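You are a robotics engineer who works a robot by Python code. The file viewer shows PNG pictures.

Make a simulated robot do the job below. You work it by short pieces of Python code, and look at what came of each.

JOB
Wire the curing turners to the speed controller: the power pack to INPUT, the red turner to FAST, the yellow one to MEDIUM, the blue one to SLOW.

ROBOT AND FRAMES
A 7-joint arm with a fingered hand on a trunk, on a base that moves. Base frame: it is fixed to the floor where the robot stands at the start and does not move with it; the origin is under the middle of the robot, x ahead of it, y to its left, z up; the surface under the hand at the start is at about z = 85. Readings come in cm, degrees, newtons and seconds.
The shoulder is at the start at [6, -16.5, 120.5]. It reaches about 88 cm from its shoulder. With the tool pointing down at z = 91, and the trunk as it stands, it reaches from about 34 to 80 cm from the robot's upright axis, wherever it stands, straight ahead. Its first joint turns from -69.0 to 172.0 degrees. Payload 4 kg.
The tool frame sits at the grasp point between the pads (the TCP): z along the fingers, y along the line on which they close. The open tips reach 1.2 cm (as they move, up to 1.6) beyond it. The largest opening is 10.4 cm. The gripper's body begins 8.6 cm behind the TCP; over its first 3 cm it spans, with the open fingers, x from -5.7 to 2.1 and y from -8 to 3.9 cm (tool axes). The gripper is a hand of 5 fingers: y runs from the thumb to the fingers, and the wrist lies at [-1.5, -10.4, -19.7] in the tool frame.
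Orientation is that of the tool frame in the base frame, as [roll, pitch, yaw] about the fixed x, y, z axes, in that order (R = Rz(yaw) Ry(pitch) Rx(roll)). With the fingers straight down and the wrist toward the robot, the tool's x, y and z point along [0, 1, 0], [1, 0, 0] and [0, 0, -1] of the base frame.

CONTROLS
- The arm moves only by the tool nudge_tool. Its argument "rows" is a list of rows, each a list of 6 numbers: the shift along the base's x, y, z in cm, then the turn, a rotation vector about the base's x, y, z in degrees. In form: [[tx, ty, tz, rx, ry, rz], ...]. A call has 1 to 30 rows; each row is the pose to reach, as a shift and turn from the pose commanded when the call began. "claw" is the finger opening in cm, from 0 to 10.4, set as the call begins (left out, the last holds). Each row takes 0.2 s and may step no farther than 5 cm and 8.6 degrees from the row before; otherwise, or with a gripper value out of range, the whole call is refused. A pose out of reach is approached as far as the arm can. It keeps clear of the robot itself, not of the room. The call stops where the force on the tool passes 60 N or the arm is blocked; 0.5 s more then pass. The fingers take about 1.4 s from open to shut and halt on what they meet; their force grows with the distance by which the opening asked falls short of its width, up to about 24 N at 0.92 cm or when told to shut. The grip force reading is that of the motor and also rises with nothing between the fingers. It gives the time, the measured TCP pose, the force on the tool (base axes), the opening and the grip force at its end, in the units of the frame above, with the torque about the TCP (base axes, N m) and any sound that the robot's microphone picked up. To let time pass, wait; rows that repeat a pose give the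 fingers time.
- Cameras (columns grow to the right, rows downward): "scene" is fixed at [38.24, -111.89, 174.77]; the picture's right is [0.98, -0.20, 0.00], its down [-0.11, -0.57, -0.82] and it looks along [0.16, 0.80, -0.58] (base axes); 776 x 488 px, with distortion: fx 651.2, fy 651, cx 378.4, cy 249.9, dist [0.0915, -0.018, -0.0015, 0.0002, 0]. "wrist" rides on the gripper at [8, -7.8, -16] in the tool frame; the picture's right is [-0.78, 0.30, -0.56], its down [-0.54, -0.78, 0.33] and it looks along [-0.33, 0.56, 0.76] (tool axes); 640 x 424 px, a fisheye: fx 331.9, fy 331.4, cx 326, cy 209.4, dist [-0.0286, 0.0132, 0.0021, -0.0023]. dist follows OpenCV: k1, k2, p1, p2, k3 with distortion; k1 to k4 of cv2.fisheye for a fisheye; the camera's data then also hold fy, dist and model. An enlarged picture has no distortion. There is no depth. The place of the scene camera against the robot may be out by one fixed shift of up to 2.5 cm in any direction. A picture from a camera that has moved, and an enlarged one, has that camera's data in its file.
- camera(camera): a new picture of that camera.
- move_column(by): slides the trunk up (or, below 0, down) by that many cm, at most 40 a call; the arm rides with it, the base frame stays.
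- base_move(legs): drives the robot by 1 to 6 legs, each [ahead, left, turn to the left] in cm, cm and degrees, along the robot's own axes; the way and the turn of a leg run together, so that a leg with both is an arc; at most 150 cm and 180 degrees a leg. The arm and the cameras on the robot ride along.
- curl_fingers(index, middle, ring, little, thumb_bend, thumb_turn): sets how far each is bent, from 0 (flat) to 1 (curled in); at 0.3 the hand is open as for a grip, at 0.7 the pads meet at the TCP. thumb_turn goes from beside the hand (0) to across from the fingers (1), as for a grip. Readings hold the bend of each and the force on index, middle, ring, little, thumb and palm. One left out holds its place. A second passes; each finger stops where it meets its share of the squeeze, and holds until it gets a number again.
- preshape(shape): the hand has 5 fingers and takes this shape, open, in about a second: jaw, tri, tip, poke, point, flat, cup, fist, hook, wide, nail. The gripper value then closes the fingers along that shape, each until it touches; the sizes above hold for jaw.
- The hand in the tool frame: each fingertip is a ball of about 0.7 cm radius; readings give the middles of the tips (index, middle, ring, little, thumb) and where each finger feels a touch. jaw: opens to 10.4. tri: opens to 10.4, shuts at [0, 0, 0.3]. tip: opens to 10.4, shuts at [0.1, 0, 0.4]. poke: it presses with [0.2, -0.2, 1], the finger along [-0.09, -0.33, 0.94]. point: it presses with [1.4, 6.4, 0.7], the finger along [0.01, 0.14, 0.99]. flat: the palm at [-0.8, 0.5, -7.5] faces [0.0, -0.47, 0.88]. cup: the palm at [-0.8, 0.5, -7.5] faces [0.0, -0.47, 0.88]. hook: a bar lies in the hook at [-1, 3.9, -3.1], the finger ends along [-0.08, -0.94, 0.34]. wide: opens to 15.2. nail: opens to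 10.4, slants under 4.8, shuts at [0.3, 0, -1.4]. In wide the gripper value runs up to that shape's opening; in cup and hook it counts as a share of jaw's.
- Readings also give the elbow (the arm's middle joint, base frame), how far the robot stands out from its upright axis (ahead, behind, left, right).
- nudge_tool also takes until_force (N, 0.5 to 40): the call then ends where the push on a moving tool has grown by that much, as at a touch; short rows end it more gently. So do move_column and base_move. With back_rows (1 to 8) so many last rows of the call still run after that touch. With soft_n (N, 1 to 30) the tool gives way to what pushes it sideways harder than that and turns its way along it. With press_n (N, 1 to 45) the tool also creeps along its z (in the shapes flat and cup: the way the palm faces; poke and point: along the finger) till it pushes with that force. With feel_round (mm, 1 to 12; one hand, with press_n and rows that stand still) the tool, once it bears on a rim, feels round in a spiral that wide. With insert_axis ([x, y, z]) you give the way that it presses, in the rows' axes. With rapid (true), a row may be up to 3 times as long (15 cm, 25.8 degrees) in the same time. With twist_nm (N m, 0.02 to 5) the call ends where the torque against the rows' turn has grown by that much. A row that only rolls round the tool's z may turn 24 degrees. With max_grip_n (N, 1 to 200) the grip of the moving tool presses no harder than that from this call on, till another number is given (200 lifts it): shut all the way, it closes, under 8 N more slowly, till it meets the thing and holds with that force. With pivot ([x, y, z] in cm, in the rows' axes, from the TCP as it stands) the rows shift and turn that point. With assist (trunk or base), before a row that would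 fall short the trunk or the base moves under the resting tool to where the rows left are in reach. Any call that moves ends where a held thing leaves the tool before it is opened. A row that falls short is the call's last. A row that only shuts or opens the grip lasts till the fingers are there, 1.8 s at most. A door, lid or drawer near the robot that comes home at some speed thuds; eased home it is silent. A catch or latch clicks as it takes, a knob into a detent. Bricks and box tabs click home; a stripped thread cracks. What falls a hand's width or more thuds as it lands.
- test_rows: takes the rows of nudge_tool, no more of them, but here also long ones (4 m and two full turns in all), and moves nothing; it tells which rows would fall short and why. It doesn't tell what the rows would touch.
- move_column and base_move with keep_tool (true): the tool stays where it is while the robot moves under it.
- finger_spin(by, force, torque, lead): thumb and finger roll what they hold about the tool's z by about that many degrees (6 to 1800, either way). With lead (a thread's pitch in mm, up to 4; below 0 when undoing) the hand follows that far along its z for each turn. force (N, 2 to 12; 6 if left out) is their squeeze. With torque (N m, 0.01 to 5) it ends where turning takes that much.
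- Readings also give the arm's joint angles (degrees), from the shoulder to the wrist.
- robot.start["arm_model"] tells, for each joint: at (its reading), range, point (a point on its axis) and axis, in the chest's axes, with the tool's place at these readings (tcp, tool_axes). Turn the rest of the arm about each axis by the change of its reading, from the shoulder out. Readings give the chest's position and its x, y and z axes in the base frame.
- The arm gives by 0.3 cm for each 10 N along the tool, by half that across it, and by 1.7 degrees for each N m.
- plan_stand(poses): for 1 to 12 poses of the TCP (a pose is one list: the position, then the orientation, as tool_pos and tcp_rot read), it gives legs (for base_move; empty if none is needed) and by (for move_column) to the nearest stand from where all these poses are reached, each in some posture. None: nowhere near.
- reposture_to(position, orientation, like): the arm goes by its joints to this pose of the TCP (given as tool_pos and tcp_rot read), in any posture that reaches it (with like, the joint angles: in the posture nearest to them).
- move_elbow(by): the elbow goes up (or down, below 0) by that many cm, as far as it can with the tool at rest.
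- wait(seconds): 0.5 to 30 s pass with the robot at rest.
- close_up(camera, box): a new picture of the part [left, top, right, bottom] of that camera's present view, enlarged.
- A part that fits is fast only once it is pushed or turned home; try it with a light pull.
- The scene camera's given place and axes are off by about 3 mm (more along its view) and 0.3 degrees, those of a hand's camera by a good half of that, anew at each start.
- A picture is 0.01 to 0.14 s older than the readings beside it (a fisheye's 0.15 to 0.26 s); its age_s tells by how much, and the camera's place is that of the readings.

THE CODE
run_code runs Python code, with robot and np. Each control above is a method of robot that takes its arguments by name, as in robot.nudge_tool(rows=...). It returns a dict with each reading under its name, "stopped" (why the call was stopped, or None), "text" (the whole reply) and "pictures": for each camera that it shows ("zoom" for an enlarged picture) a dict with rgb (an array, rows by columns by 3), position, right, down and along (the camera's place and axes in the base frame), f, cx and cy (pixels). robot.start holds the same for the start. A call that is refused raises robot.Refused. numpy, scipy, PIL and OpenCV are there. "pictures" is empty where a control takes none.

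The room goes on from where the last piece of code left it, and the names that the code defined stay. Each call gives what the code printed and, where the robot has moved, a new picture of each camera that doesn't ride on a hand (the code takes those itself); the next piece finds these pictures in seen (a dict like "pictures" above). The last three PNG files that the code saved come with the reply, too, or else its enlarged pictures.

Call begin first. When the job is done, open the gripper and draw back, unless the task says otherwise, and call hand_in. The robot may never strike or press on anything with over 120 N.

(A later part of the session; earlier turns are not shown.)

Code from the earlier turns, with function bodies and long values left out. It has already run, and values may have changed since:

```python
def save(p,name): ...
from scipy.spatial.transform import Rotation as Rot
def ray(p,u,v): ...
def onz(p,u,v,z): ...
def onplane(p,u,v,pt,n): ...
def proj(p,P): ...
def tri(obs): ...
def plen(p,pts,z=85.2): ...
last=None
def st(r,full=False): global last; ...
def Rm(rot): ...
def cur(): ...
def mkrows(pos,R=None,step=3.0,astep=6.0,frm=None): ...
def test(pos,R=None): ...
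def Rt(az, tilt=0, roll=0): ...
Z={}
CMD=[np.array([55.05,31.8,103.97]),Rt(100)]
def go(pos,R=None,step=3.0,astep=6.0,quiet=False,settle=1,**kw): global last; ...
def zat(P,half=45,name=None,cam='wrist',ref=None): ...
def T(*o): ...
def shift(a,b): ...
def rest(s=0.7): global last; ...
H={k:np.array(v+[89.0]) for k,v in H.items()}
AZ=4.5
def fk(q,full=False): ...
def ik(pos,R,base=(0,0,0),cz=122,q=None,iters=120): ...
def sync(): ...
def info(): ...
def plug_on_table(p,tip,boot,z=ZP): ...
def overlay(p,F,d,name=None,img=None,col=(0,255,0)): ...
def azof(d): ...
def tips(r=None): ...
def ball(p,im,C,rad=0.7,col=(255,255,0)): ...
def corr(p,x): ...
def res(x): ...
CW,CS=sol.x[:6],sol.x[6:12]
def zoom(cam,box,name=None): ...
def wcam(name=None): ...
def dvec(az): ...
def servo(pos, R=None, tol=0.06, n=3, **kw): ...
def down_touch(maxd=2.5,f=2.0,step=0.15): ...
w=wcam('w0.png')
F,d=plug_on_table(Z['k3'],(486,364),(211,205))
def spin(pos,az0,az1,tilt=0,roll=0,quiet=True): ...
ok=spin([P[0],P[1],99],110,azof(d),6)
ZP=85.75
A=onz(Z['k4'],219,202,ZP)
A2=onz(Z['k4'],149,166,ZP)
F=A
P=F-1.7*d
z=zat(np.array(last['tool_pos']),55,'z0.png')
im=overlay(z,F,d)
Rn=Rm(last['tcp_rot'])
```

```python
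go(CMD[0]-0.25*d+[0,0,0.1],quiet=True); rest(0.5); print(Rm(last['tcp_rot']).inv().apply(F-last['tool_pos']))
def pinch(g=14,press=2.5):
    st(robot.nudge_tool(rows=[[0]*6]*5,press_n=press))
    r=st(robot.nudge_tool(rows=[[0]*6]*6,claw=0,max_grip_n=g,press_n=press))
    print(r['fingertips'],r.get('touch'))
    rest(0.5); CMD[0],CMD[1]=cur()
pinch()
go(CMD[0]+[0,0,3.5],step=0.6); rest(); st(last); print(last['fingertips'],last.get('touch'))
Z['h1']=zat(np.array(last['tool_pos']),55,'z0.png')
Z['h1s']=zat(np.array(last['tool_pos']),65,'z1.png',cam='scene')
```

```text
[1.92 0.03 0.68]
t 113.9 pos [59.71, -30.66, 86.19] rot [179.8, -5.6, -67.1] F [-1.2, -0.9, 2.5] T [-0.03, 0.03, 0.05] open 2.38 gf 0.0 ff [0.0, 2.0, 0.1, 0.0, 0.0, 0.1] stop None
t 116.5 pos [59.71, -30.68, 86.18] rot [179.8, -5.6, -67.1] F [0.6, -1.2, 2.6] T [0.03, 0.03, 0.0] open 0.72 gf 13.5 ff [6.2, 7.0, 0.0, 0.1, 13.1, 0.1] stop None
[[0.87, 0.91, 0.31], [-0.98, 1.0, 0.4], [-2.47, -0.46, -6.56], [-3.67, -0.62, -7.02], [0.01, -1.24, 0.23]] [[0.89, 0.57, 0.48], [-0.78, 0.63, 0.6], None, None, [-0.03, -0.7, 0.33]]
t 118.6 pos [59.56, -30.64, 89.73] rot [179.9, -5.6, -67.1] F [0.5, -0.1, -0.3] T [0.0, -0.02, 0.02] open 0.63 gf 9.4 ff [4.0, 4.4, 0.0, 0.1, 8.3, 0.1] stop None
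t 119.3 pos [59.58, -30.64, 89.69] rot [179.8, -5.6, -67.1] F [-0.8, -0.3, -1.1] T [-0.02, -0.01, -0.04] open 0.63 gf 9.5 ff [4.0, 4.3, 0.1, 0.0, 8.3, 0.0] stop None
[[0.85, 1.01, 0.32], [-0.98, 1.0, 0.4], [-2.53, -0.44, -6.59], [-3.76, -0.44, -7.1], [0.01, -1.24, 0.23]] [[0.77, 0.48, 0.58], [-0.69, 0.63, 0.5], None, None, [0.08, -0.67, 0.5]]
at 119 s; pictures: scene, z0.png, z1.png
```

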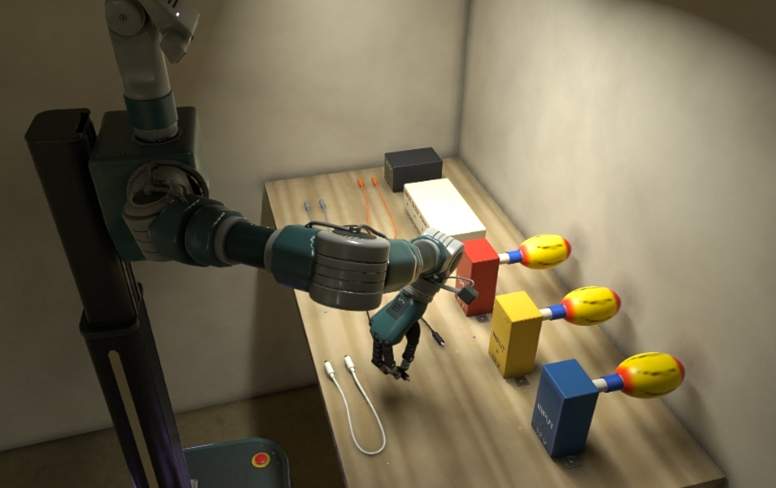

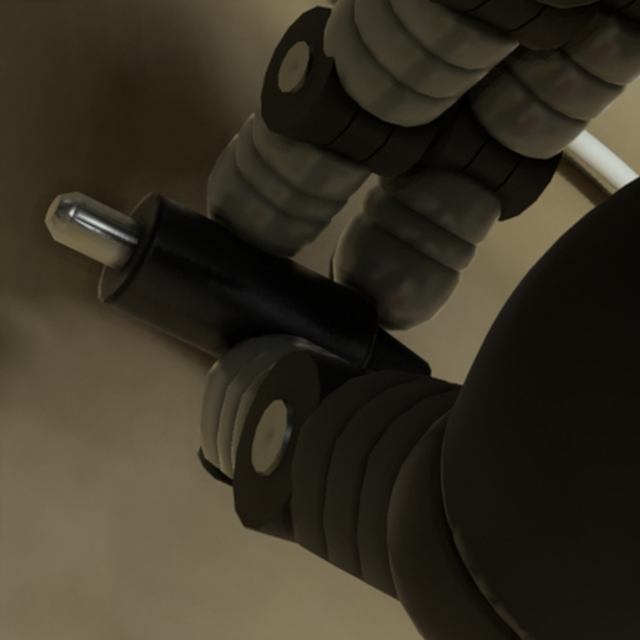

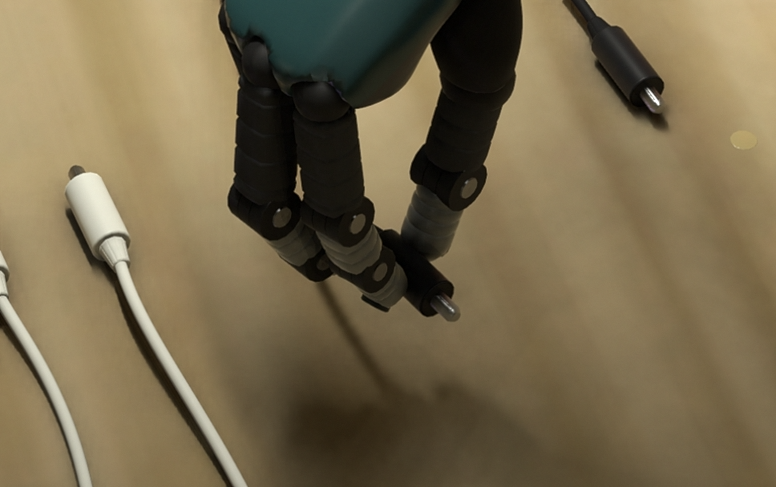

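```python
NI=dvec(AZ)
Rg=Rt(AZ,5.6)
tip_t=np.array([2.85,-0.12,0.85])
tgt=H['blue']-2.5*NI-Rg.apply(tip_t)
print(tgt)
go(CMD[0]+[0,0,1.5],quiet=True)
test(tgt+[-4,0,1],Rg)
go(tgt+[-4,0,1],Rg,step=1.5,astep=5); info()
servo(tgt,Rg,step=1.5); info(); print(last['fingertips'],last.get('touch'))
def both(P,hw=55,hs=65):
    a=zat(P,hw,'z0.png');b=zat(P,hs,'z1.png',cam='scene');return a,b
a,b=both(H['blue']-2.5*NI,70)
```

```text
[ 74.89 -47.39  89.54]
every row is in reach
fingertips at the last pose, as now bent (base frame): [[71.9, -48.3, 90.2], [70.2, -48.4, 90.0], [67.8, -47.2, 96.8], [66.5, -47.2, 97.2], [70.9, -46.1, 90.2]]
t 123.6 pos [70.91, -47.45, 90.39] rot [-179.9, -5.5, 4.6] F [0.5, 0.9, -0.4] T [0.02, 0.01, -0.05] open 0.65 gf 10.4 ff [4.1, 4.1, 0.0, 0.0, 8.2, 0.0] stop None
{'joint angles': [103.4, 62.6, -125.1, 98.0, -121.7, 82.9, -50.4], 'elbow': [40.42, -51.1, 122.91], 'robot x, y, heading': [17.62, -4.78, -0.2], 'chest position': [18.21, -5.46, 120.03]}
t 128.5 pos [75.01, -47.54, 89.62] rot [-179.8, -5.8, 4.3] F [-0.1, -0.3, 0.1] T [-0.01, 0.03, 0.02] open 0.7 gf 10.1 ff [4.4, 4.3, 0.0, 0.1, 9.0, 0.0] stop None
{'joint angles': [100.0, 56.5, -123.4, 88.0, -119.5, 79.6, -52.8], 'elbow': [43.81, -49.1, 122.42], 'robot x, y, heading': [17.62, -4.78, -0.2], 'chest position': [18.23, -5.46, 120.03]}
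[[0.87, 0.89, 0.42], [-0.98, 1.0, 0.4], [-2.53, -0.44, -6.59], [-3.76, -0.44, -7.1], [0.01, -1.24, 0.23]] [[0.89, 0.5, 0.46], [-0.74, 0.61, 0.44], None, None, [0.05, -0.66, 0.41]]
at 129 s; pictures: scene, z0.png, z1.png
```

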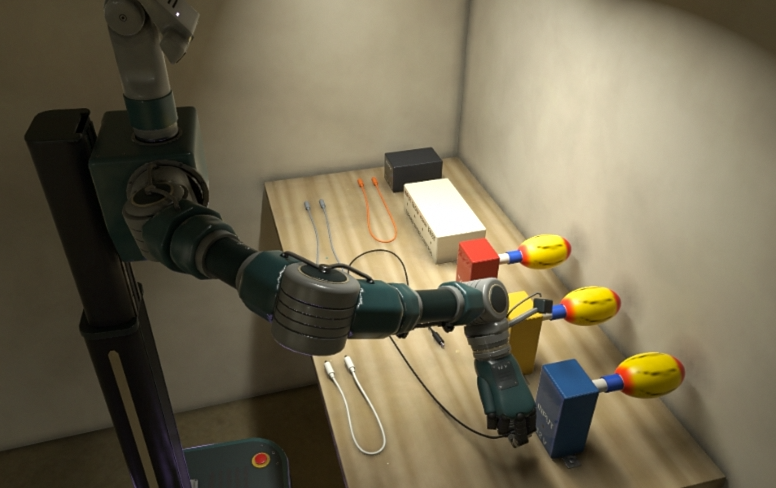

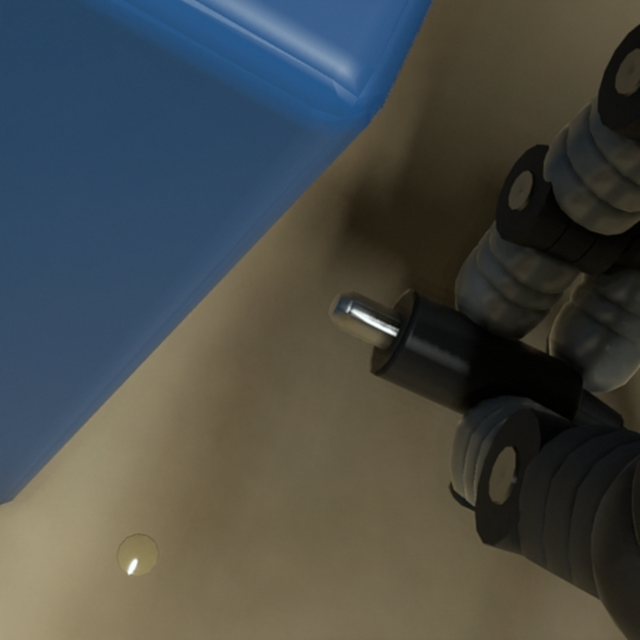

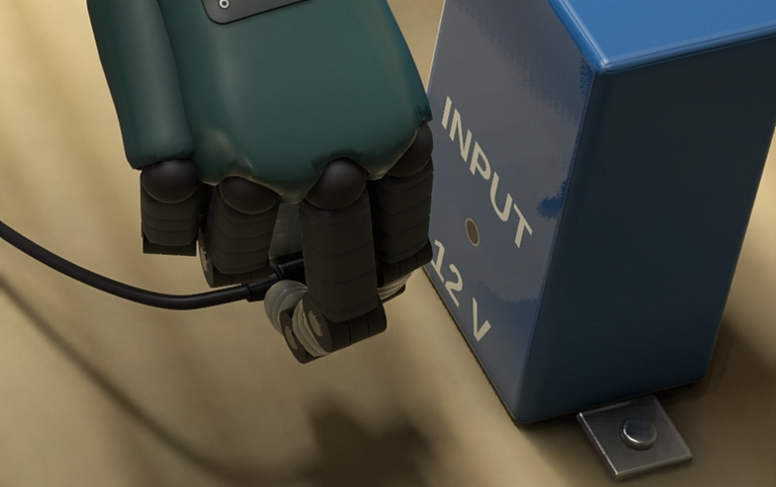

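```python
Z['h2'],Z['h2s']=a,b
print('blue',tri([(corr(Z['b1'],CW),325,338),(corr(Z['b2'],CW),325.5,332),(b,473,232)]), onz(b,473,232,88.97),onz(corr(Z['b1'],CW),325,338,88.97))
CAMT=np.array([8,-7.8,-16.])
RCT=np.array([[-0.78,0.30,-0.56],[-0.54,-0.78,0.33],[-0.33,0.56,0.76]])
# tool pose belonging to a (corrected) wrist picture, from a reference pair
_p=wcam(); rest(0.5); _p=wcam(); _Rt=Rm(last['tcp_rot']).as_matrix()
CT_B=np.array([_p['right'],_p['down'],_p['along']])@_Rt; CT_P=_Rt.T@(_p['position']-np.array(last['tool_pos']))
def toolof(p):
    R=np.array([p['right'],p['down'],p['along']]).T@CT_B
    R=Rot.from_matrix(R); return p['position']-R.apply(CT_P),R
def intool(p):
    q=dict(p);q['position']=CT_P;q['right'],q['down'],q['along']=CT_B;return q
p1,R1=toolof(Z['h1']);print(p1)
for nm,wa,sa in [('tip',(53,212),(455,316)),('front',(129,249),(437,299))]:
    X,e=T(('h1',)+wa,('h1s',)+sa);print(nm,R1.inv().apply(X-p1),e,'yplane',onplane(intool(Z['h1']),*wa,[0,-0.14,0],[0,1,0]))
print('now',onplane(intool(a),336,304,[0,-0.14,0],[0,1,0]),onplane(intool(a),394,332,[0,-0.14,0],[0,1,0]))
```

```text
blue (array([ 80.31, -46.88,  88.82]), [0.009, 0.016, 0.024]) [ 80.22 -47.02  88.97] [ 80.15 -46.84  88.97]
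[ 59.49 -30.71  89.67]
tip [ 2.85 -0.36  0.84] [0.037, 0.037] yplane [ 2.68 -0.14  1.27]
front [ 1.97 -0.33  0.77] [0.055, 0.055] yplane [ 1.79 -0.14  1.11]
now [ 2.65 -0.14  1.32] [ 1.76 -0.14  1.14]
at 129 s; pictures: scene
```

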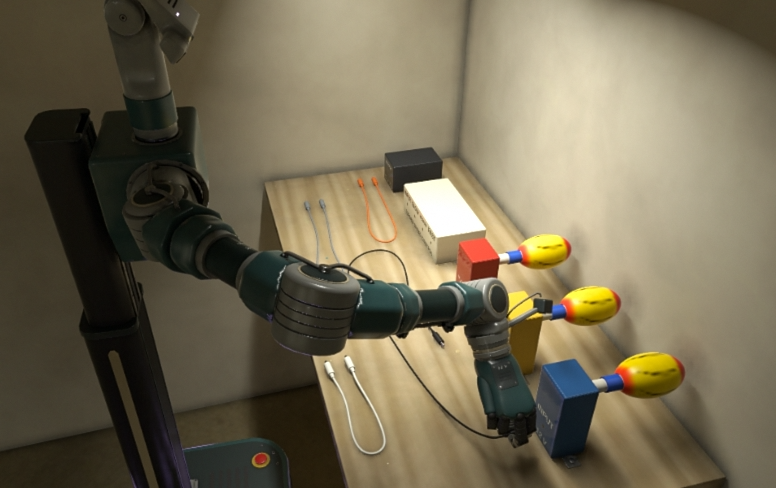

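```python
H['blue']=np.array([80.28,-46.88,88.9])
tip_t=np.array([2.85,-0.34,0.86]); Rg=Rt(2.0,5.4)
def tipw(): return np.array(last['tool_pos'])+Rm(last['tcp_rot']).apply(tip_t)
NL=dvec(AZ+90)
def rel(h):
    e=tipw()-H[h]; return np.array([e@NI,e@NL,e[2]])
def align(h,back=0.7,off=(0,0),n=4,tol=0.07):
    tg=H[h]-back*NI+off[0]*NL+[0,0,off[1]]
    go(tg-Rg.apply(tip_t),Rg,step=1,quiet=True); rest(0.5)
    for i in range(n):
        e=tg-tipw(); e-=NI*(e@NI)
        if np.linalg.norm(e)<tol: break
        go(CMD[0]+0.7*e,quiet=True); rest(0.5)
    print('aligned',rel(h),last['tcp_rot'])
def push(h,dist,f,step=0.08,**kw):
    n=min(30,int(np.ceil(dist/step)))
    r=st(robot.nudge_tool(rows=[list(map(float,NI*dist*(i+1)/n))+[0,0,0] for i in range(n)],until_force=f,**kw))
    print('rel',rel(h),r.get('sound'),[l for l in r['text'].split('\n') if 'sound' in l or 'hear' in l])
    if r['stopped']: CMD[0],CMD[1]=cur()
    else: CMD[0]=CMD[0]+NI*dist
    return r
align('blue')
r=push('blue',1.8,3); print(r['text'])
rest(0.5); st(last)
a,b=both(H['blue']-1.5*NI,70)
```

```text
aligned [-0.7   0.   -0.03] [-179.6, -5.6, 1.8]
t 133.6 pos [77.6, -47.27, 89.33] rot [-179.6, -5.6, 1.8] F [-0.8, 0.9, 0.8] T [-0.01, 0.0, 0.01] open 0.0 gf 7.9 ff [0.0, 0.0, 0.0, 0.0, 0.0, 0.0] stop stopped in row 13: the held thing left the tool; the commanded pose is now the measured one
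rel [ 0.23  0.03 -0.15] None []
time: 133.6
tool_pos: [77.6, -47.27, 89.33]
tcp_rot: [-179.6, -5.6, 1.8]
force: [-0.8, 0.9, 0.8]
ft_torque: [-0.01, 0.0, 0.01]
opening: 0.0
gripper_force: 7.9
shape: tri
bend: [0.7, 0.7, 0.95, 0.96, 0.7, 1.0]
finger forces: [0.0, 0.0, 0.0, 0.0, 0.0, 0.0]
fingertips: [[0.91, 0.46, 0.4], [-0.83, 0.51, 0.41], [-2.49, -0.69, -5.47], [-3.51, -0.78, -6.2], [0.06, -0.66, 0.29]]
joint angles: [97.9, 51.6, -121.9, 80.3, -116.4, 79.5, -53.7]
elbow: [46.08, -47.42, 122.18]
joints allow a turn about the tool's z of: [80.0, -80.0]
trunk travel left (down, up): [-69.6, 21.4]
robot x, y, heading: [17.63, -4.78, -0.2]
stands out: [61.9, 24.0, 24.0, 50.0]
chest position: [18.26, -5.46, 120.03]
chest axes: [[1.0, -0.0033, -0.0028], [0.0033, 1.0, 0.0035], [0.0028, -0.0035, 1.0]]
stopped in row 13: the held thing left the tool; the commanded pose is now the measured one
t 134.1 pos [77.56, -47.25, 89.33] rot [-179.6, -5.6, 1.8] F [0.3, -0.2, 1.5] T [-0.02, 0.02, 0.01] open 0.0 gf 13.9 ff [0.0, 0.0, 0.0, 0.1, 0.1, 0.1] stop None
at 134 s; pictures: scene, z0.png, z1.png
```

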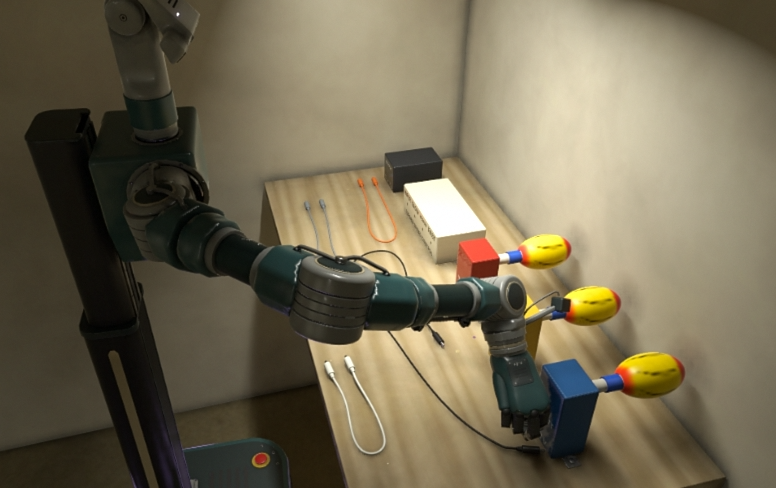

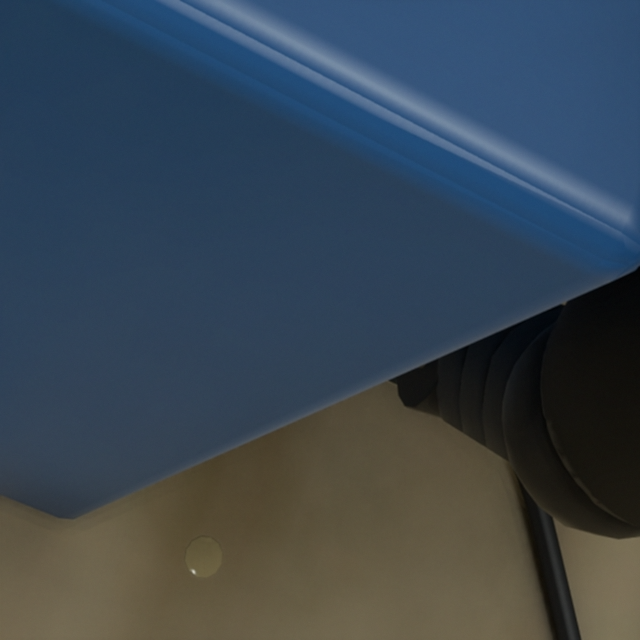

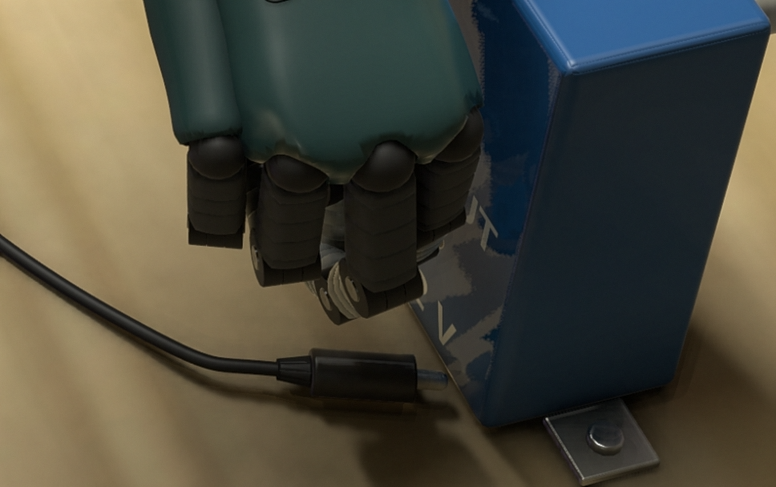

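```python
go(CMD[0]-7*NI+[0,0,3],claw=2.4,step=1.5)
st(robot.preshape(shape='nail'))
go(CMD[0],Rt(AZ+60),claw=2.3); rest(); print(last['fingertips'])
z=zat(np.array(last['tool_pos'])+[0,0,2],65,'z1.png',cam='scene')
Z['k5']=zat([77,-47.5,85.7],55,'z0.png')
z=zat(np.array(last['tool_pos'])+[0,0,1.4],55,'z2.png')
```

```text
t 136.1 pos [70.49, -47.89, 92.44] rot [-179.6, -5.6, 1.8] F [0.7, 0.1, -0.1] T [0.01, 0.01, 0.02] open 2.26 gf 0.0 ff [0.0, 0.0, 0.1, 0.0, 0.0, 0.1] stop None
t 137.0 pos [70.48, -47.9, 92.44] rot [-179.5, -5.6, 1.8] F [0.6, -0.2, 0.3] T [-0.02, -0.03, 0.0] open 9.48 gf 0.0 ff [0.0, 0.0, 0.0, 0.1, 0.0, 0.1] stop None
t 139.9 pos [70.58, -47.86, 92.48] rot [-179.7, 0.0, 64.6] F [-0.9, -0.2, -0.4] T [-0.02, 0.02, 0.01] open 2.34 gf 0.0 ff [0.0, 0.0, 0.0, 0.0, 0.0, 0.0] stop None
[[0.25, 1.93, -1.4], [-0.88, -0.44, -4.72], [-2.5, -0.75, -5.48], [-3.75, -0.81, -6.22], [0.22, -1.86, -1.46]]
at 141 s; pictures: scene, z1.png, z0.png, z2.png
```

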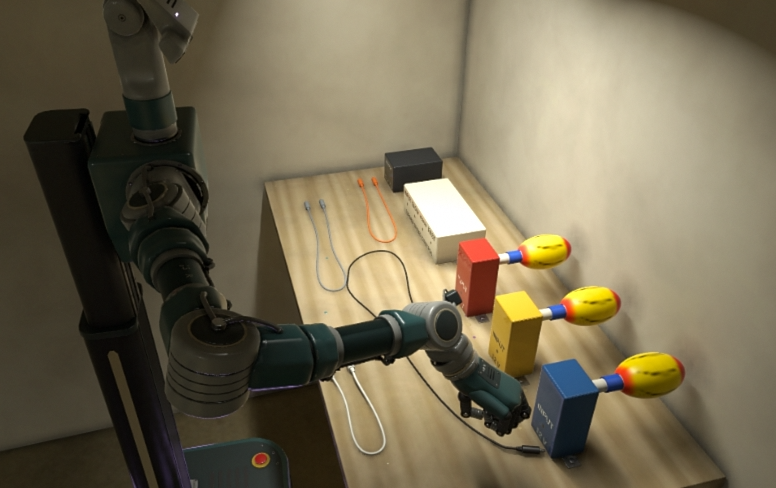

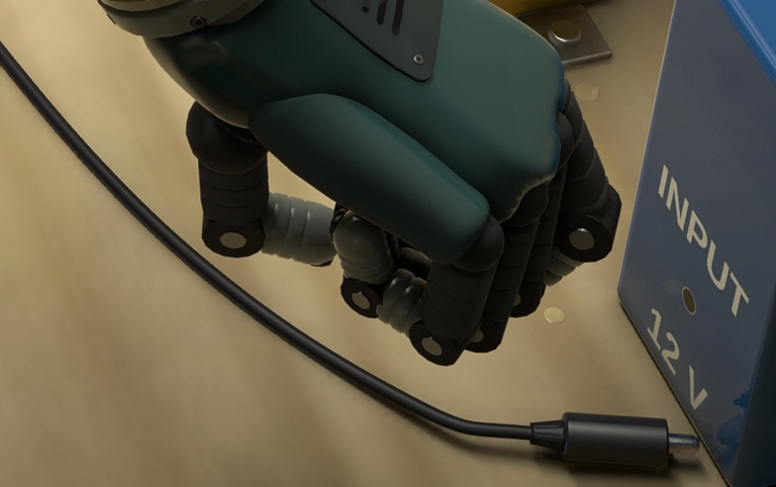

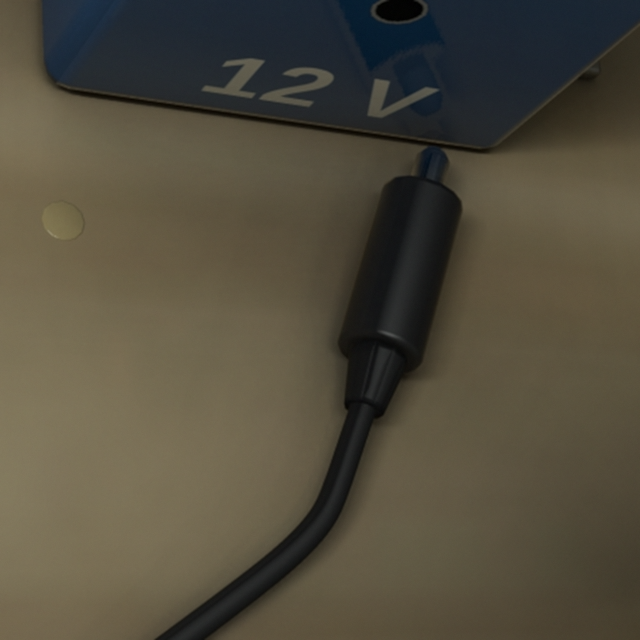

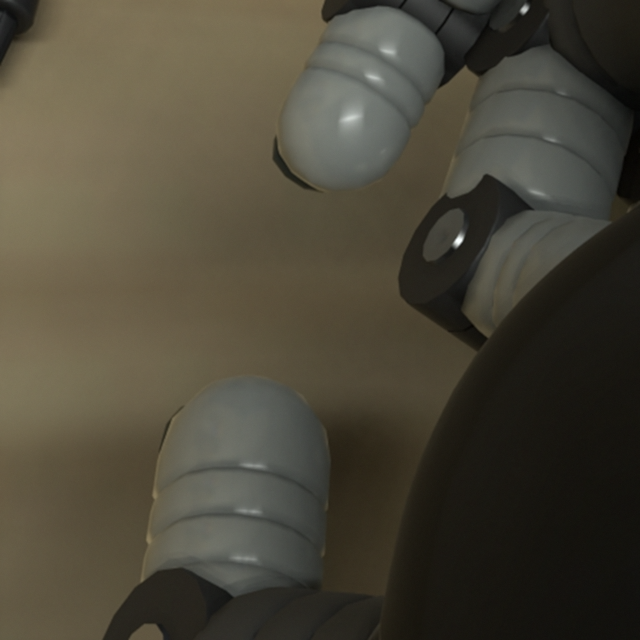

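```python
ZP=85.7
F,d=plug_on_table(Z['k5'],(435,148),(365,404))
print('front to face',(H['blue']-F)@NI,'lateral',(F-H['blue'])@NL)
NP=np.array([0.28,0,-1.43])
Rg=Rt(max(azof(d),-6),0)
Pp=F-2.0*d
go([68,-48,93],Rt(30),quiet=True)
go(Pp+[-3,0,4.5]-Rg.apply(NP),Rg); rest(); info()
a,b=both(Pp,60)
overlay(a,F,d,'z0.png')
```

```text
front [ 79.29 -49.03  85.65] az -15.9 len 4.61
front to face 1.1547974779165164 lateral -2.0652811017049433
t 144.1 pos [74.12, -48.41, 88.69] rot [-179.7, 0.1, -6.2] F [-0.4, 0.0, -0.4] T [0.0, -0.03, 0.01] open 2.34 gf 0.0 ff [0.0, 0.0, 0.0, 0.1, 0.0, 0.0] stop None
{'joint angles': [93.7, 53.4, -116.6, 79.5, -114.5, 88.1, -52.9], 'elbow': [45.02, -47.81, 120.86], 'robot x, y, heading': [17.62, -4.78, -0.2], 'chest position': [18.23, -5.46, 120.54]}
at 145 s; pictures: scene, z1.png, z0.png
```

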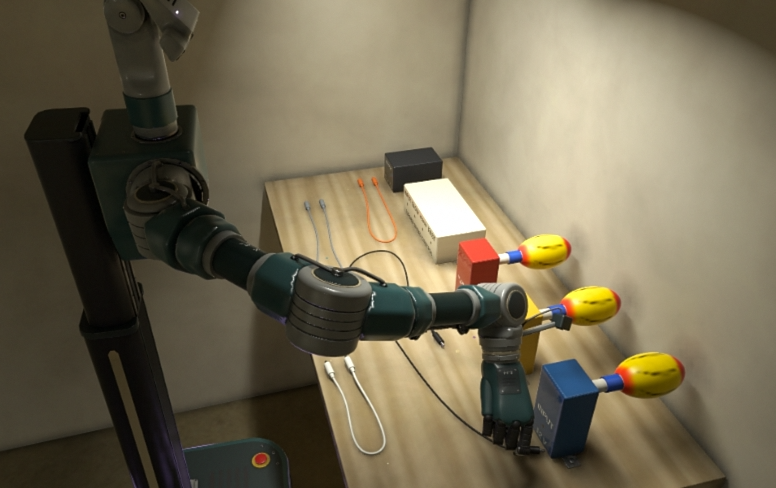

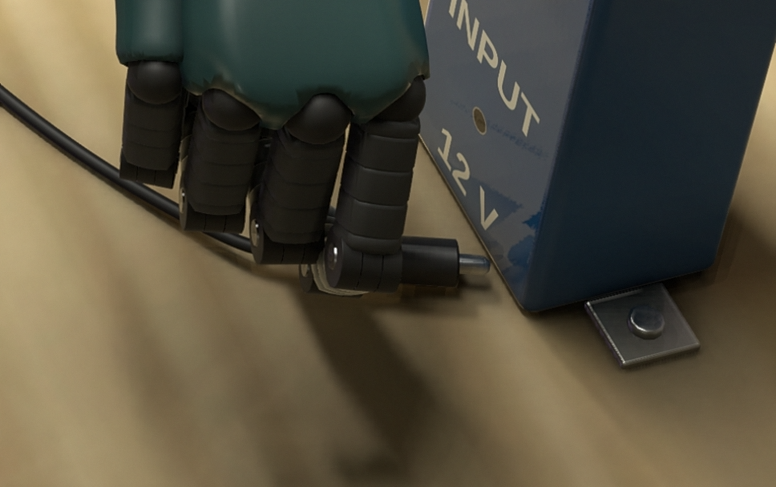

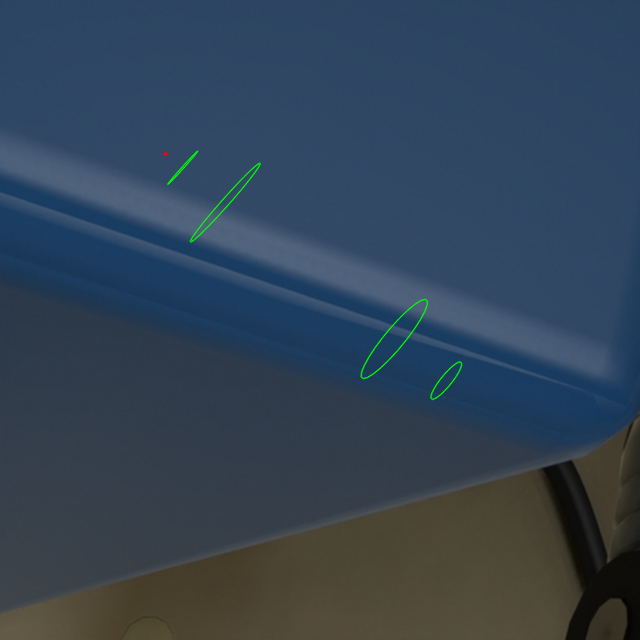

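```python
go(CMD[0]+[-1,0,0.5],Rt(12),quiet=True)
Rg=Rt(12); Pb=F-3.6*d
print(Pb, Pb-Rg.apply(NP)+Rg.apply(CAMT))
servo(Pb+[0,0,1.5]-Rg.apply(NP),Rg,n=1)
r=down_touch(2.0,2,0.12); rest(0.5); print(last['fingertips'])
a,b=both(Pb,60)
```

```text
[ 75.83 -48.04  85.65] [ 81.76 -38.81 100.22]
t 148.6 pos [75.56, -48.07, 85.85] rot [-180.0, 0.2, 11.9] F [-0.8, -0.8, 0.5] T [-0.03, -0.01, -0.03] open 2.34 gf 0.0 ff [0.1, 0.0, 0.0, 0.0, 0.0, 0.0] stop None
t 152.2 pos [75.79, -48.27, 84.34] rot [179.9, 0.2, 11.9] F [0.3, 0.1, 0.4] T [0.02, -0.02, -0.01] open 2.35 gf 0.1 ff [0.2, 0.0, 0.0, 0.1, 0.0, 0.0] stop stopped in row 16: the force on the tool changed by as much as was asked; the commanded pose now lies on the row's line, as far along as the tool got
stopped in row 16: the force on the tool changed by as much as was asked; the commanded pose now lies on the row's line, as far along as the tool got
[[0.27, 1.93, -1.47], [-0.88, -0.44, -4.72], [-2.5, -0.75, -5.48], [-3.75, -0.81, -6.22], [0.22, -1.86, -1.46]]
at 153 s; pictures: scene, z0.png, z1.png
```

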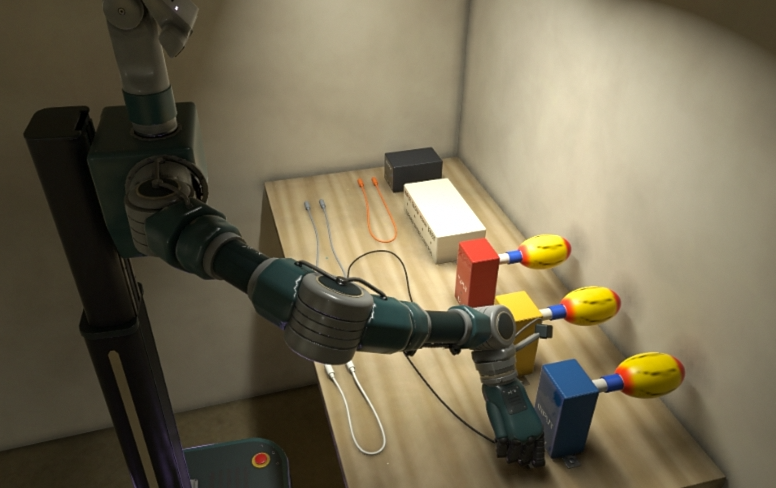

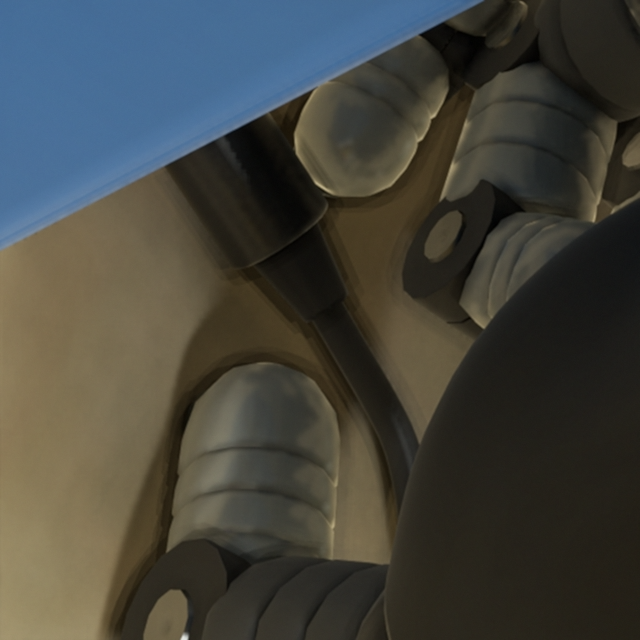

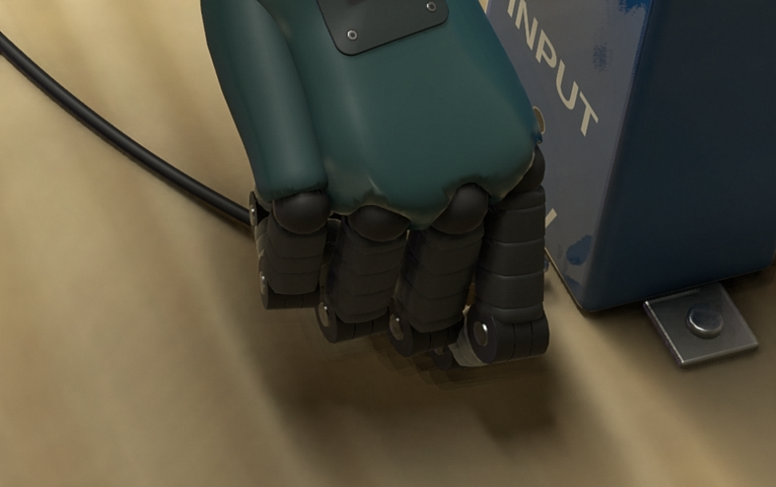

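```python
go(CMD[0]+[-0.3,0.15,0.05],quiet=True)
r=st(robot.nudge_tool(rows=[[0]*6]*6,claw=0,max_grip_n=5,press_n=1.5)); print(r['fingertips'],r.get('touch'))
rest(0.5); CMD[0],CMD[1]=cur()
go(CMD[0]+[-1,0,0.4],step=0.5)
go(CMD[0]+[-10,1,0],step=1); rest(0.5)
a,b=both(np.array(last['tool_pos'])+[0,0,1.4],60)
```

```text
t 156.1 pos [75.27, -48.02, 84.28] rot [179.9, 0.1, 11.9] F [-2.0, 0.6, 1.4] T [-0.03, -0.02, -0.01] open 0.09 gf 5.2 ff [5.3, 0.0, 0.0, 0.1, 1.4, 0.0] stop None
[[0.42, 0.82, -1.35], [-0.94, -0.35, -5.67], [-2.52, -0.7, -6.3], [-3.63, -0.66, -6.78], [0.18, -0.69, -1.46]] [[0.69, 0.53, -1.23], None, None, None, [0.59, -0.31, -1.44]]
t 157.8 pos [74.32, -47.94, 84.79] rot [179.9, 0.2, 11.9] F [1.1, 0.0, -0.6] T [0.03, 0.01, 0.03] open 0.08 gf 2.7 ff [0.4, 0.1, 0.0, 0.1, 0.3, 0.0] stop None
t 160.5 pos [64.27, -46.97, 84.75] rot [179.9, 0.1, 11.9] F [0.5, -0.5, -0.1] T [-0.03, 0.0, 0.01] open 0.08 gf 2.8 ff [0.3, 0.1, 0.0, 0.0, 0.4, 0.0] stop None
at 161 s; pictures: scene, z0.png, z1.png
```

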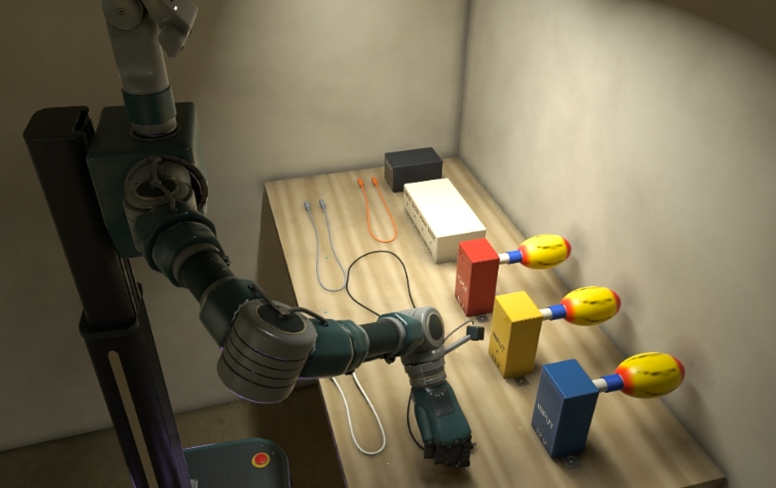

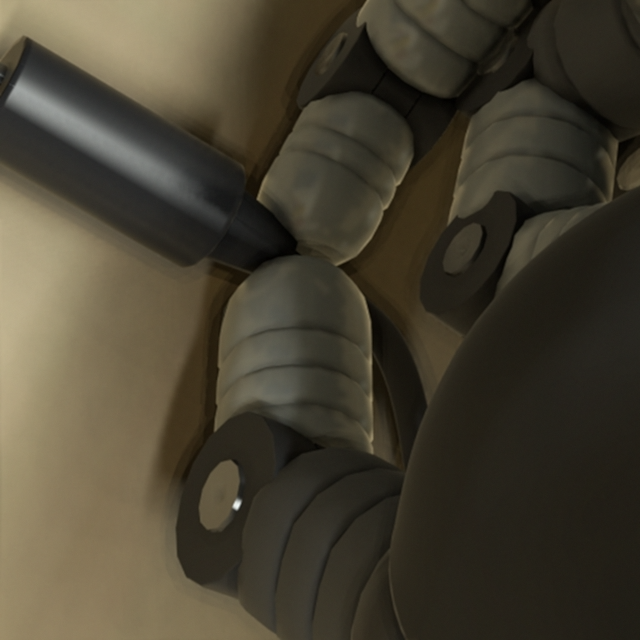

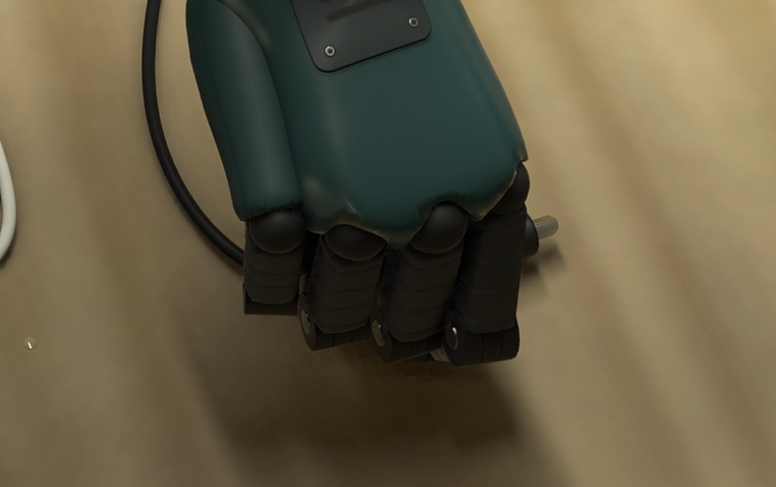

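```python
go(CMD[0]+[0,0,-0.3],quiet=True)
go(CMD[0],claw=2.3,settle=4,quiet=True)
go(CMD[0]+[0,0,4],step=1); rest()
Z['k6']=zat([66.5,-46.5,85.7],55,'z0.png')
```

```text
t 164.8 pos [64.34, -46.99, 88.3] rot [179.9, 0.1, 11.9] F [-0.2, -0.4, 0.4] T [0.0, -0.02, -0.02] open 2.33 gf 0.1 ff [0.1, 0.0, 0.0, 0.0, 0.0, 0.0] stop None
at 165 s; pictures: scene, z0.png
```

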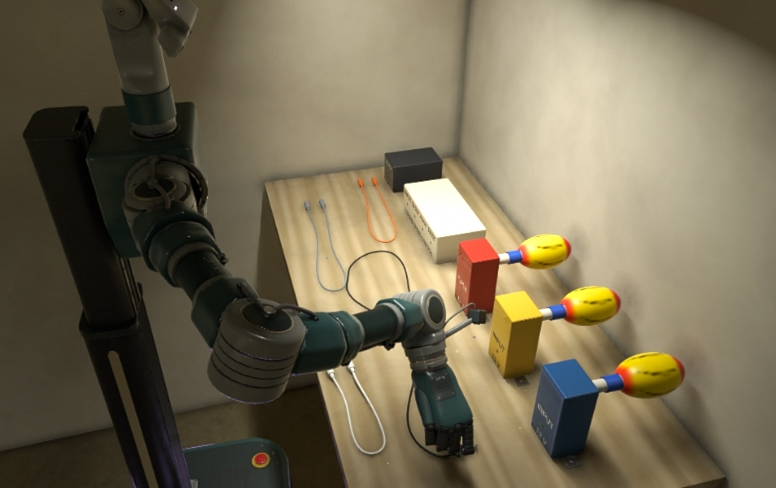

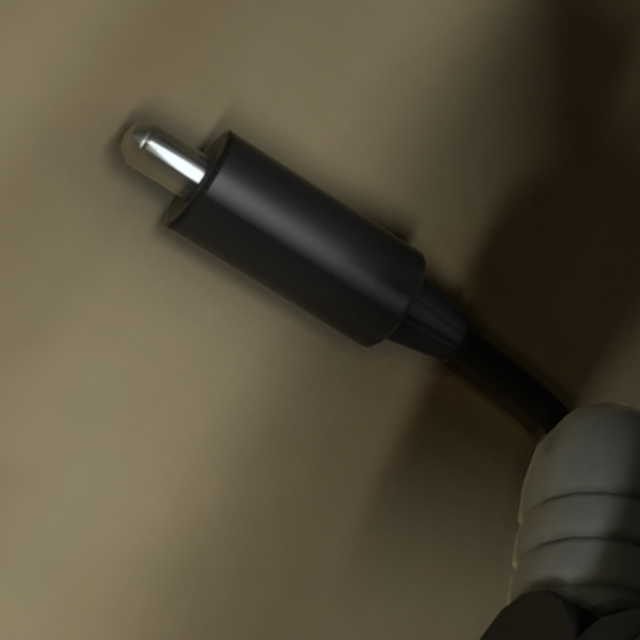

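```python
F,d=plug_on_table(Z['k6'],(126,137),(460,343),ZP)
def nail_down(F,d,back=1.9,tilt=0,az=None):
    global Rg
    Rg=Rt(azof(d) if az is None else az,tilt)
    Pp=F-back*d
    servo(Pp+[0,0,1.2]-Rg.apply(NP),Rg,n=2,step=1.5)
    r=down_touch(2.0,2,0.12); rest(0.5)
    print('front in tool',Rm(last['tcp_rot']).inv().apply(F-last['tool_pos']))
    z=zat(np.array(last['tool_pos'])+Rg.apply([0.5,0,-1.2]),55)
    im=overlay(z,F,d)
    for i in [0,4]: ball(z,im,tips()[i])
    save(im,'z0.png'); return z
z=nail_down(F,d)
pinch(g=10,press=3)
zat(np.array(last['tool_pos'])+Rg.apply([0.5,0,-1.2]),55,'z1.png')
go(CMD[0]+[0,0,3.5],step=0.6); rest(); st(last); print(last['fingertips'],last.get('touch'))
Z['h3']=zat(np.array(last['tool_pos'])+Rg.apply([0.5,0,-1.2]),55,'z2.png')
```

```text
front [ 68.62 -46.43  85.7 ] az 10.7 len 4.63
t 169.1 pos [66.47, -46.89, 85.62] rot [180.0, -0.1, 10.9] F [0.3, -1.2, 0.6] T [0.0, 0.04, 0.0] open 2.33 gf 0.1 ff [0.1, 0.0, 0.1, 0.0, 0.0, 0.1] stop None
t 172.4 pos [66.46, -46.86, 84.4] rot [180.0, -0.2, 10.9] F [-0.4, -0.4, 0.4] T [0.0, 0.0, -0.02] open 2.35 gf 0.1 ff [1.6, 0.1, 0.0, 0.1, 0.0, 0.0] stop stopped in row 14: the force on the tool changed by as much as was asked; the commanded pose now lies on the row's line, as far along as the tool got
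stopped in row 14: the force on the tool changed by as much as was asked; the commanded pose now lies on the row's line, as far along as the tool got
front in tool [ 2.2  -0.01 -1.29]
t 174.2 pos [66.46, -46.9, 84.35] rot [179.8, -0.3, 10.8] F [-0.4, 0.2, 4.3] T [-0.09, -0.05, 0.0] open 2.27 gf 0.0 ff [4.3, 0.0, 0.0, 0.1, 0.0, 0.0] stop None
t 176.1 pos [66.48, -46.94, 84.16] rot [179.9, -0.3, 11.0] F [-0.8, -1.3, 2.6] T [-0.03, -0.01, -0.01] open 0.86 gf 10.2 ff [11.0, 0.0, 0.0, 0.1, 8.2, 0.0] stop None
[[0.45, 1.02, -1.48], [-0.76, -0.46, -5.54], [-2.56, -0.6, -6.34], [-3.6, -0.64, -6.87], [0.34, -1.32, -1.69]] [[0.39, 0.64, -1.27], None, None, None, [0.34, -0.75, -1.55]]
t 178.2 pos [66.29, -46.9, 87.73] rot [179.9, -0.3, 11.0] F [0.3, -0.2, -0.1] T [0.01, -0.01, 0.0] open 0.82 gf 9.7 ff [8.0, 0.0, 0.1, 0.0, 7.9, 0.0] stop None
t 178.9 pos [66.33, -46.89, 87.73] rot [179.9, -0.3, 11.0] F [0.3, -0.5, 0.0] T [-0.01, 0.03, 0.01] open 0.82 gf 10.0 ff [8.0, 0.0, 0.0, 0.1, 8.1, 0.0] stop None
[[0.34, 0.94, -1.4], [-0.78, -0.29, -5.84], [-2.49, -0.49, -6.54], [-3.77, -0.61, -6.97], [0.34, -1.32, -1.69]] [[0.27, 0.52, -1.33], None, None, None, [0.29, -0.74, -1.5]]
at 179 s; pictures: scene, z0.png, z1.png, z2.png
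```

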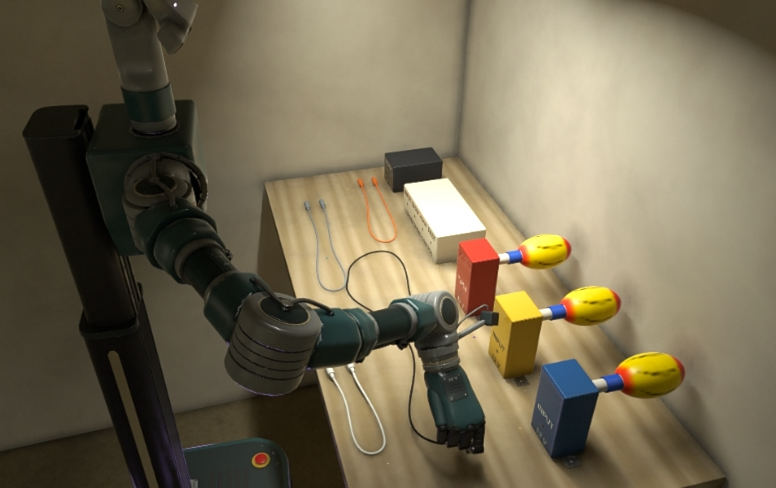

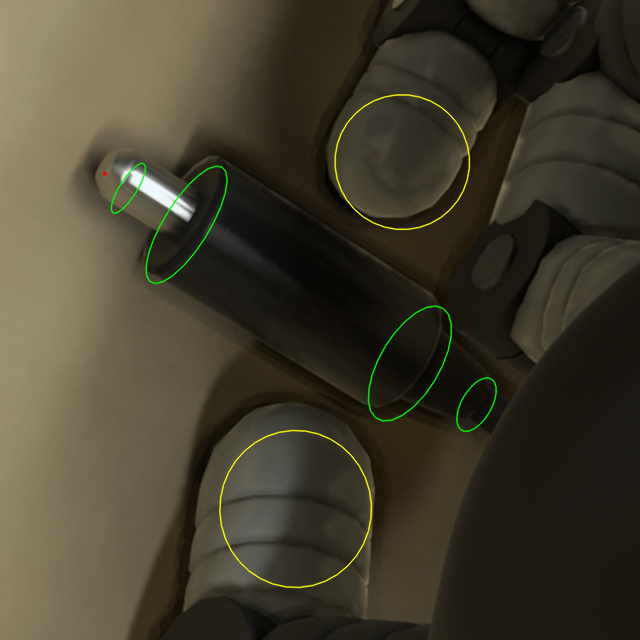

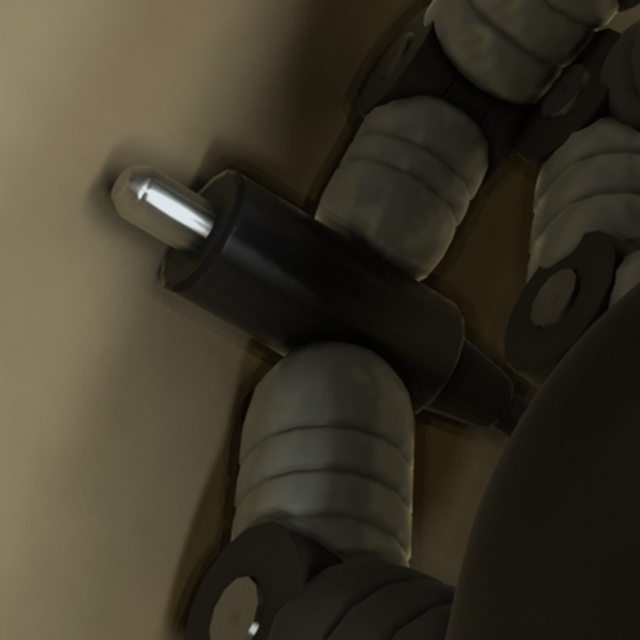

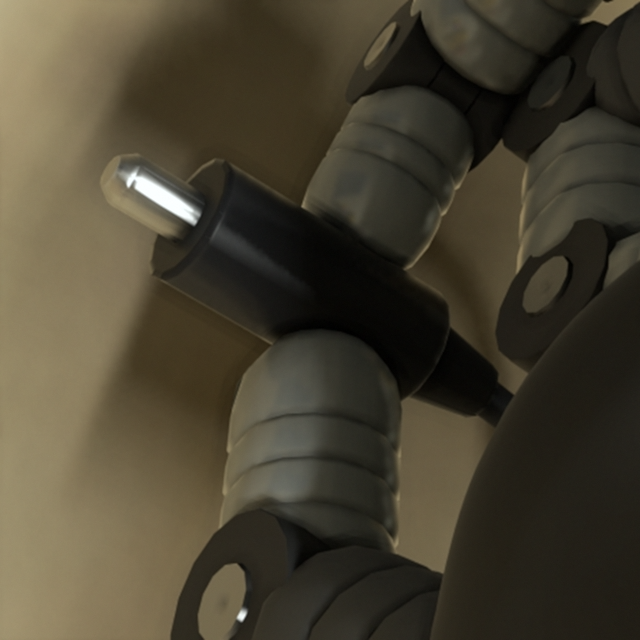

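```python
go(CMD[0]+[0,0,-2.7],step=1,quiet=True)
for g in [15,22]:
    r=st(robot.nudge_tool(rows=[[0]*6]*6,claw=0,max_grip_n=g)); rest(0.6); st(last); print(last['fingertips'],last.get('touch'))
go(CMD[0]+[0,0,2.7],step=1); rest(); st(last); print(last['fingertips'],last.get('touch'))
Z['h3']=zat(np.array(last['tool_pos'])+Rg.apply([0.5,0,-1.2]),55,'z2.png')
Z['h3s']=zat(np.array(last['tool_pos'])+[0,0,2],65,'z1.png',cam='scene')
```

```text
t 181.3 pos [66.35, -46.8, 85.05] rot [179.9, -0.3, 11.0] F [-1.1, 0.4, -0.1] T [0.01, 0.01, -0.01] open 0.64 gf 14.9 ff [12.6, 0.0, 0.1, 0.0, 12.5, 0.0] stop None
t 181.9 pos [66.35, -46.81, 85.05] rot [179.9, -0.3, 11.0] F [0.1, 0.6, 0.1] T [0.02, 0.01, -0.02] open 0.64 gf 14.9 ff [12.6, 0.0, 0.0, 0.0, 12.5, 0.0] stop None
[[0.39, 0.89, -1.37], [-0.82, -0.21, -5.95], [-2.47, -0.48, -6.57], [-3.77, -0.61, -6.97], [0.14, -1.25, -1.48]] [[0.32, 0.5, -1.38], None, None, None, [0.34, -0.81, -1.51]]
t 183.2 pos [66.35, -46.8, 85.05] rot [179.9, -0.3, 11.0] F [0.3, 0.9, 0.0] T [0.02, -0.01, 0.04] open 0.61 gf 21.6 ff [19.8, 0.0, 0.0, 0.0, 19.6, 0.0] stop None
t 183.8 pos [66.35, -46.81, 85.05] rot [179.9, -0.3, 11.0] F [-0.3, 0.1, -0.8] T [0.02, 0.0, 0.02] open 0.61 gf 22.1 ff [19.8, 0.1, 0.0, 0.1, 19.6, 0.1] stop None
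[[0.39, 0.89, -1.37], [-0.82, -0.21, -5.95], [-2.47, -0.48, -6.57], [-3.77, -0.61, -6.97], [0.21, -1.2, -1.62]] [[0.42, 0.44, -1.4], None, None, None, [0.16, -0.83, -1.47]]
t 184.8 pos [66.47, -46.88, 87.64] rot [179.9, -0.3, 11.0] F [0.1, -0.2, -0.3] T [0.02, 0.0, 0.0] open 0.61 gf 21.6 ff [20.3, 0.0, 0.0, 0.0, 20.3, 0.0] stop None
t 185.5 pos [66.47, -46.91, 87.65] rot [179.9, -0.3, 11.0] F [0.1, -0.1, -0.4] T [-0.03, -0.01, 0.02] open 0.61 gf 22.1 ff [20.3, 0.0, 0.0, 0.1, 20.2, 0.0] stop None
[[0.39, 0.89, -1.37], [-0.82, -0.21, -5.95], [-2.47, -0.48, -6.57], [-3.77, -0.61, -6.97], [0.32, -1.23, -1.68]] [[0.39, 0.49, -1.49], None, None, None, [0.29, -0.88, -1.53]]
at 186 s; pictures: scene, z2.png, z1.png
```

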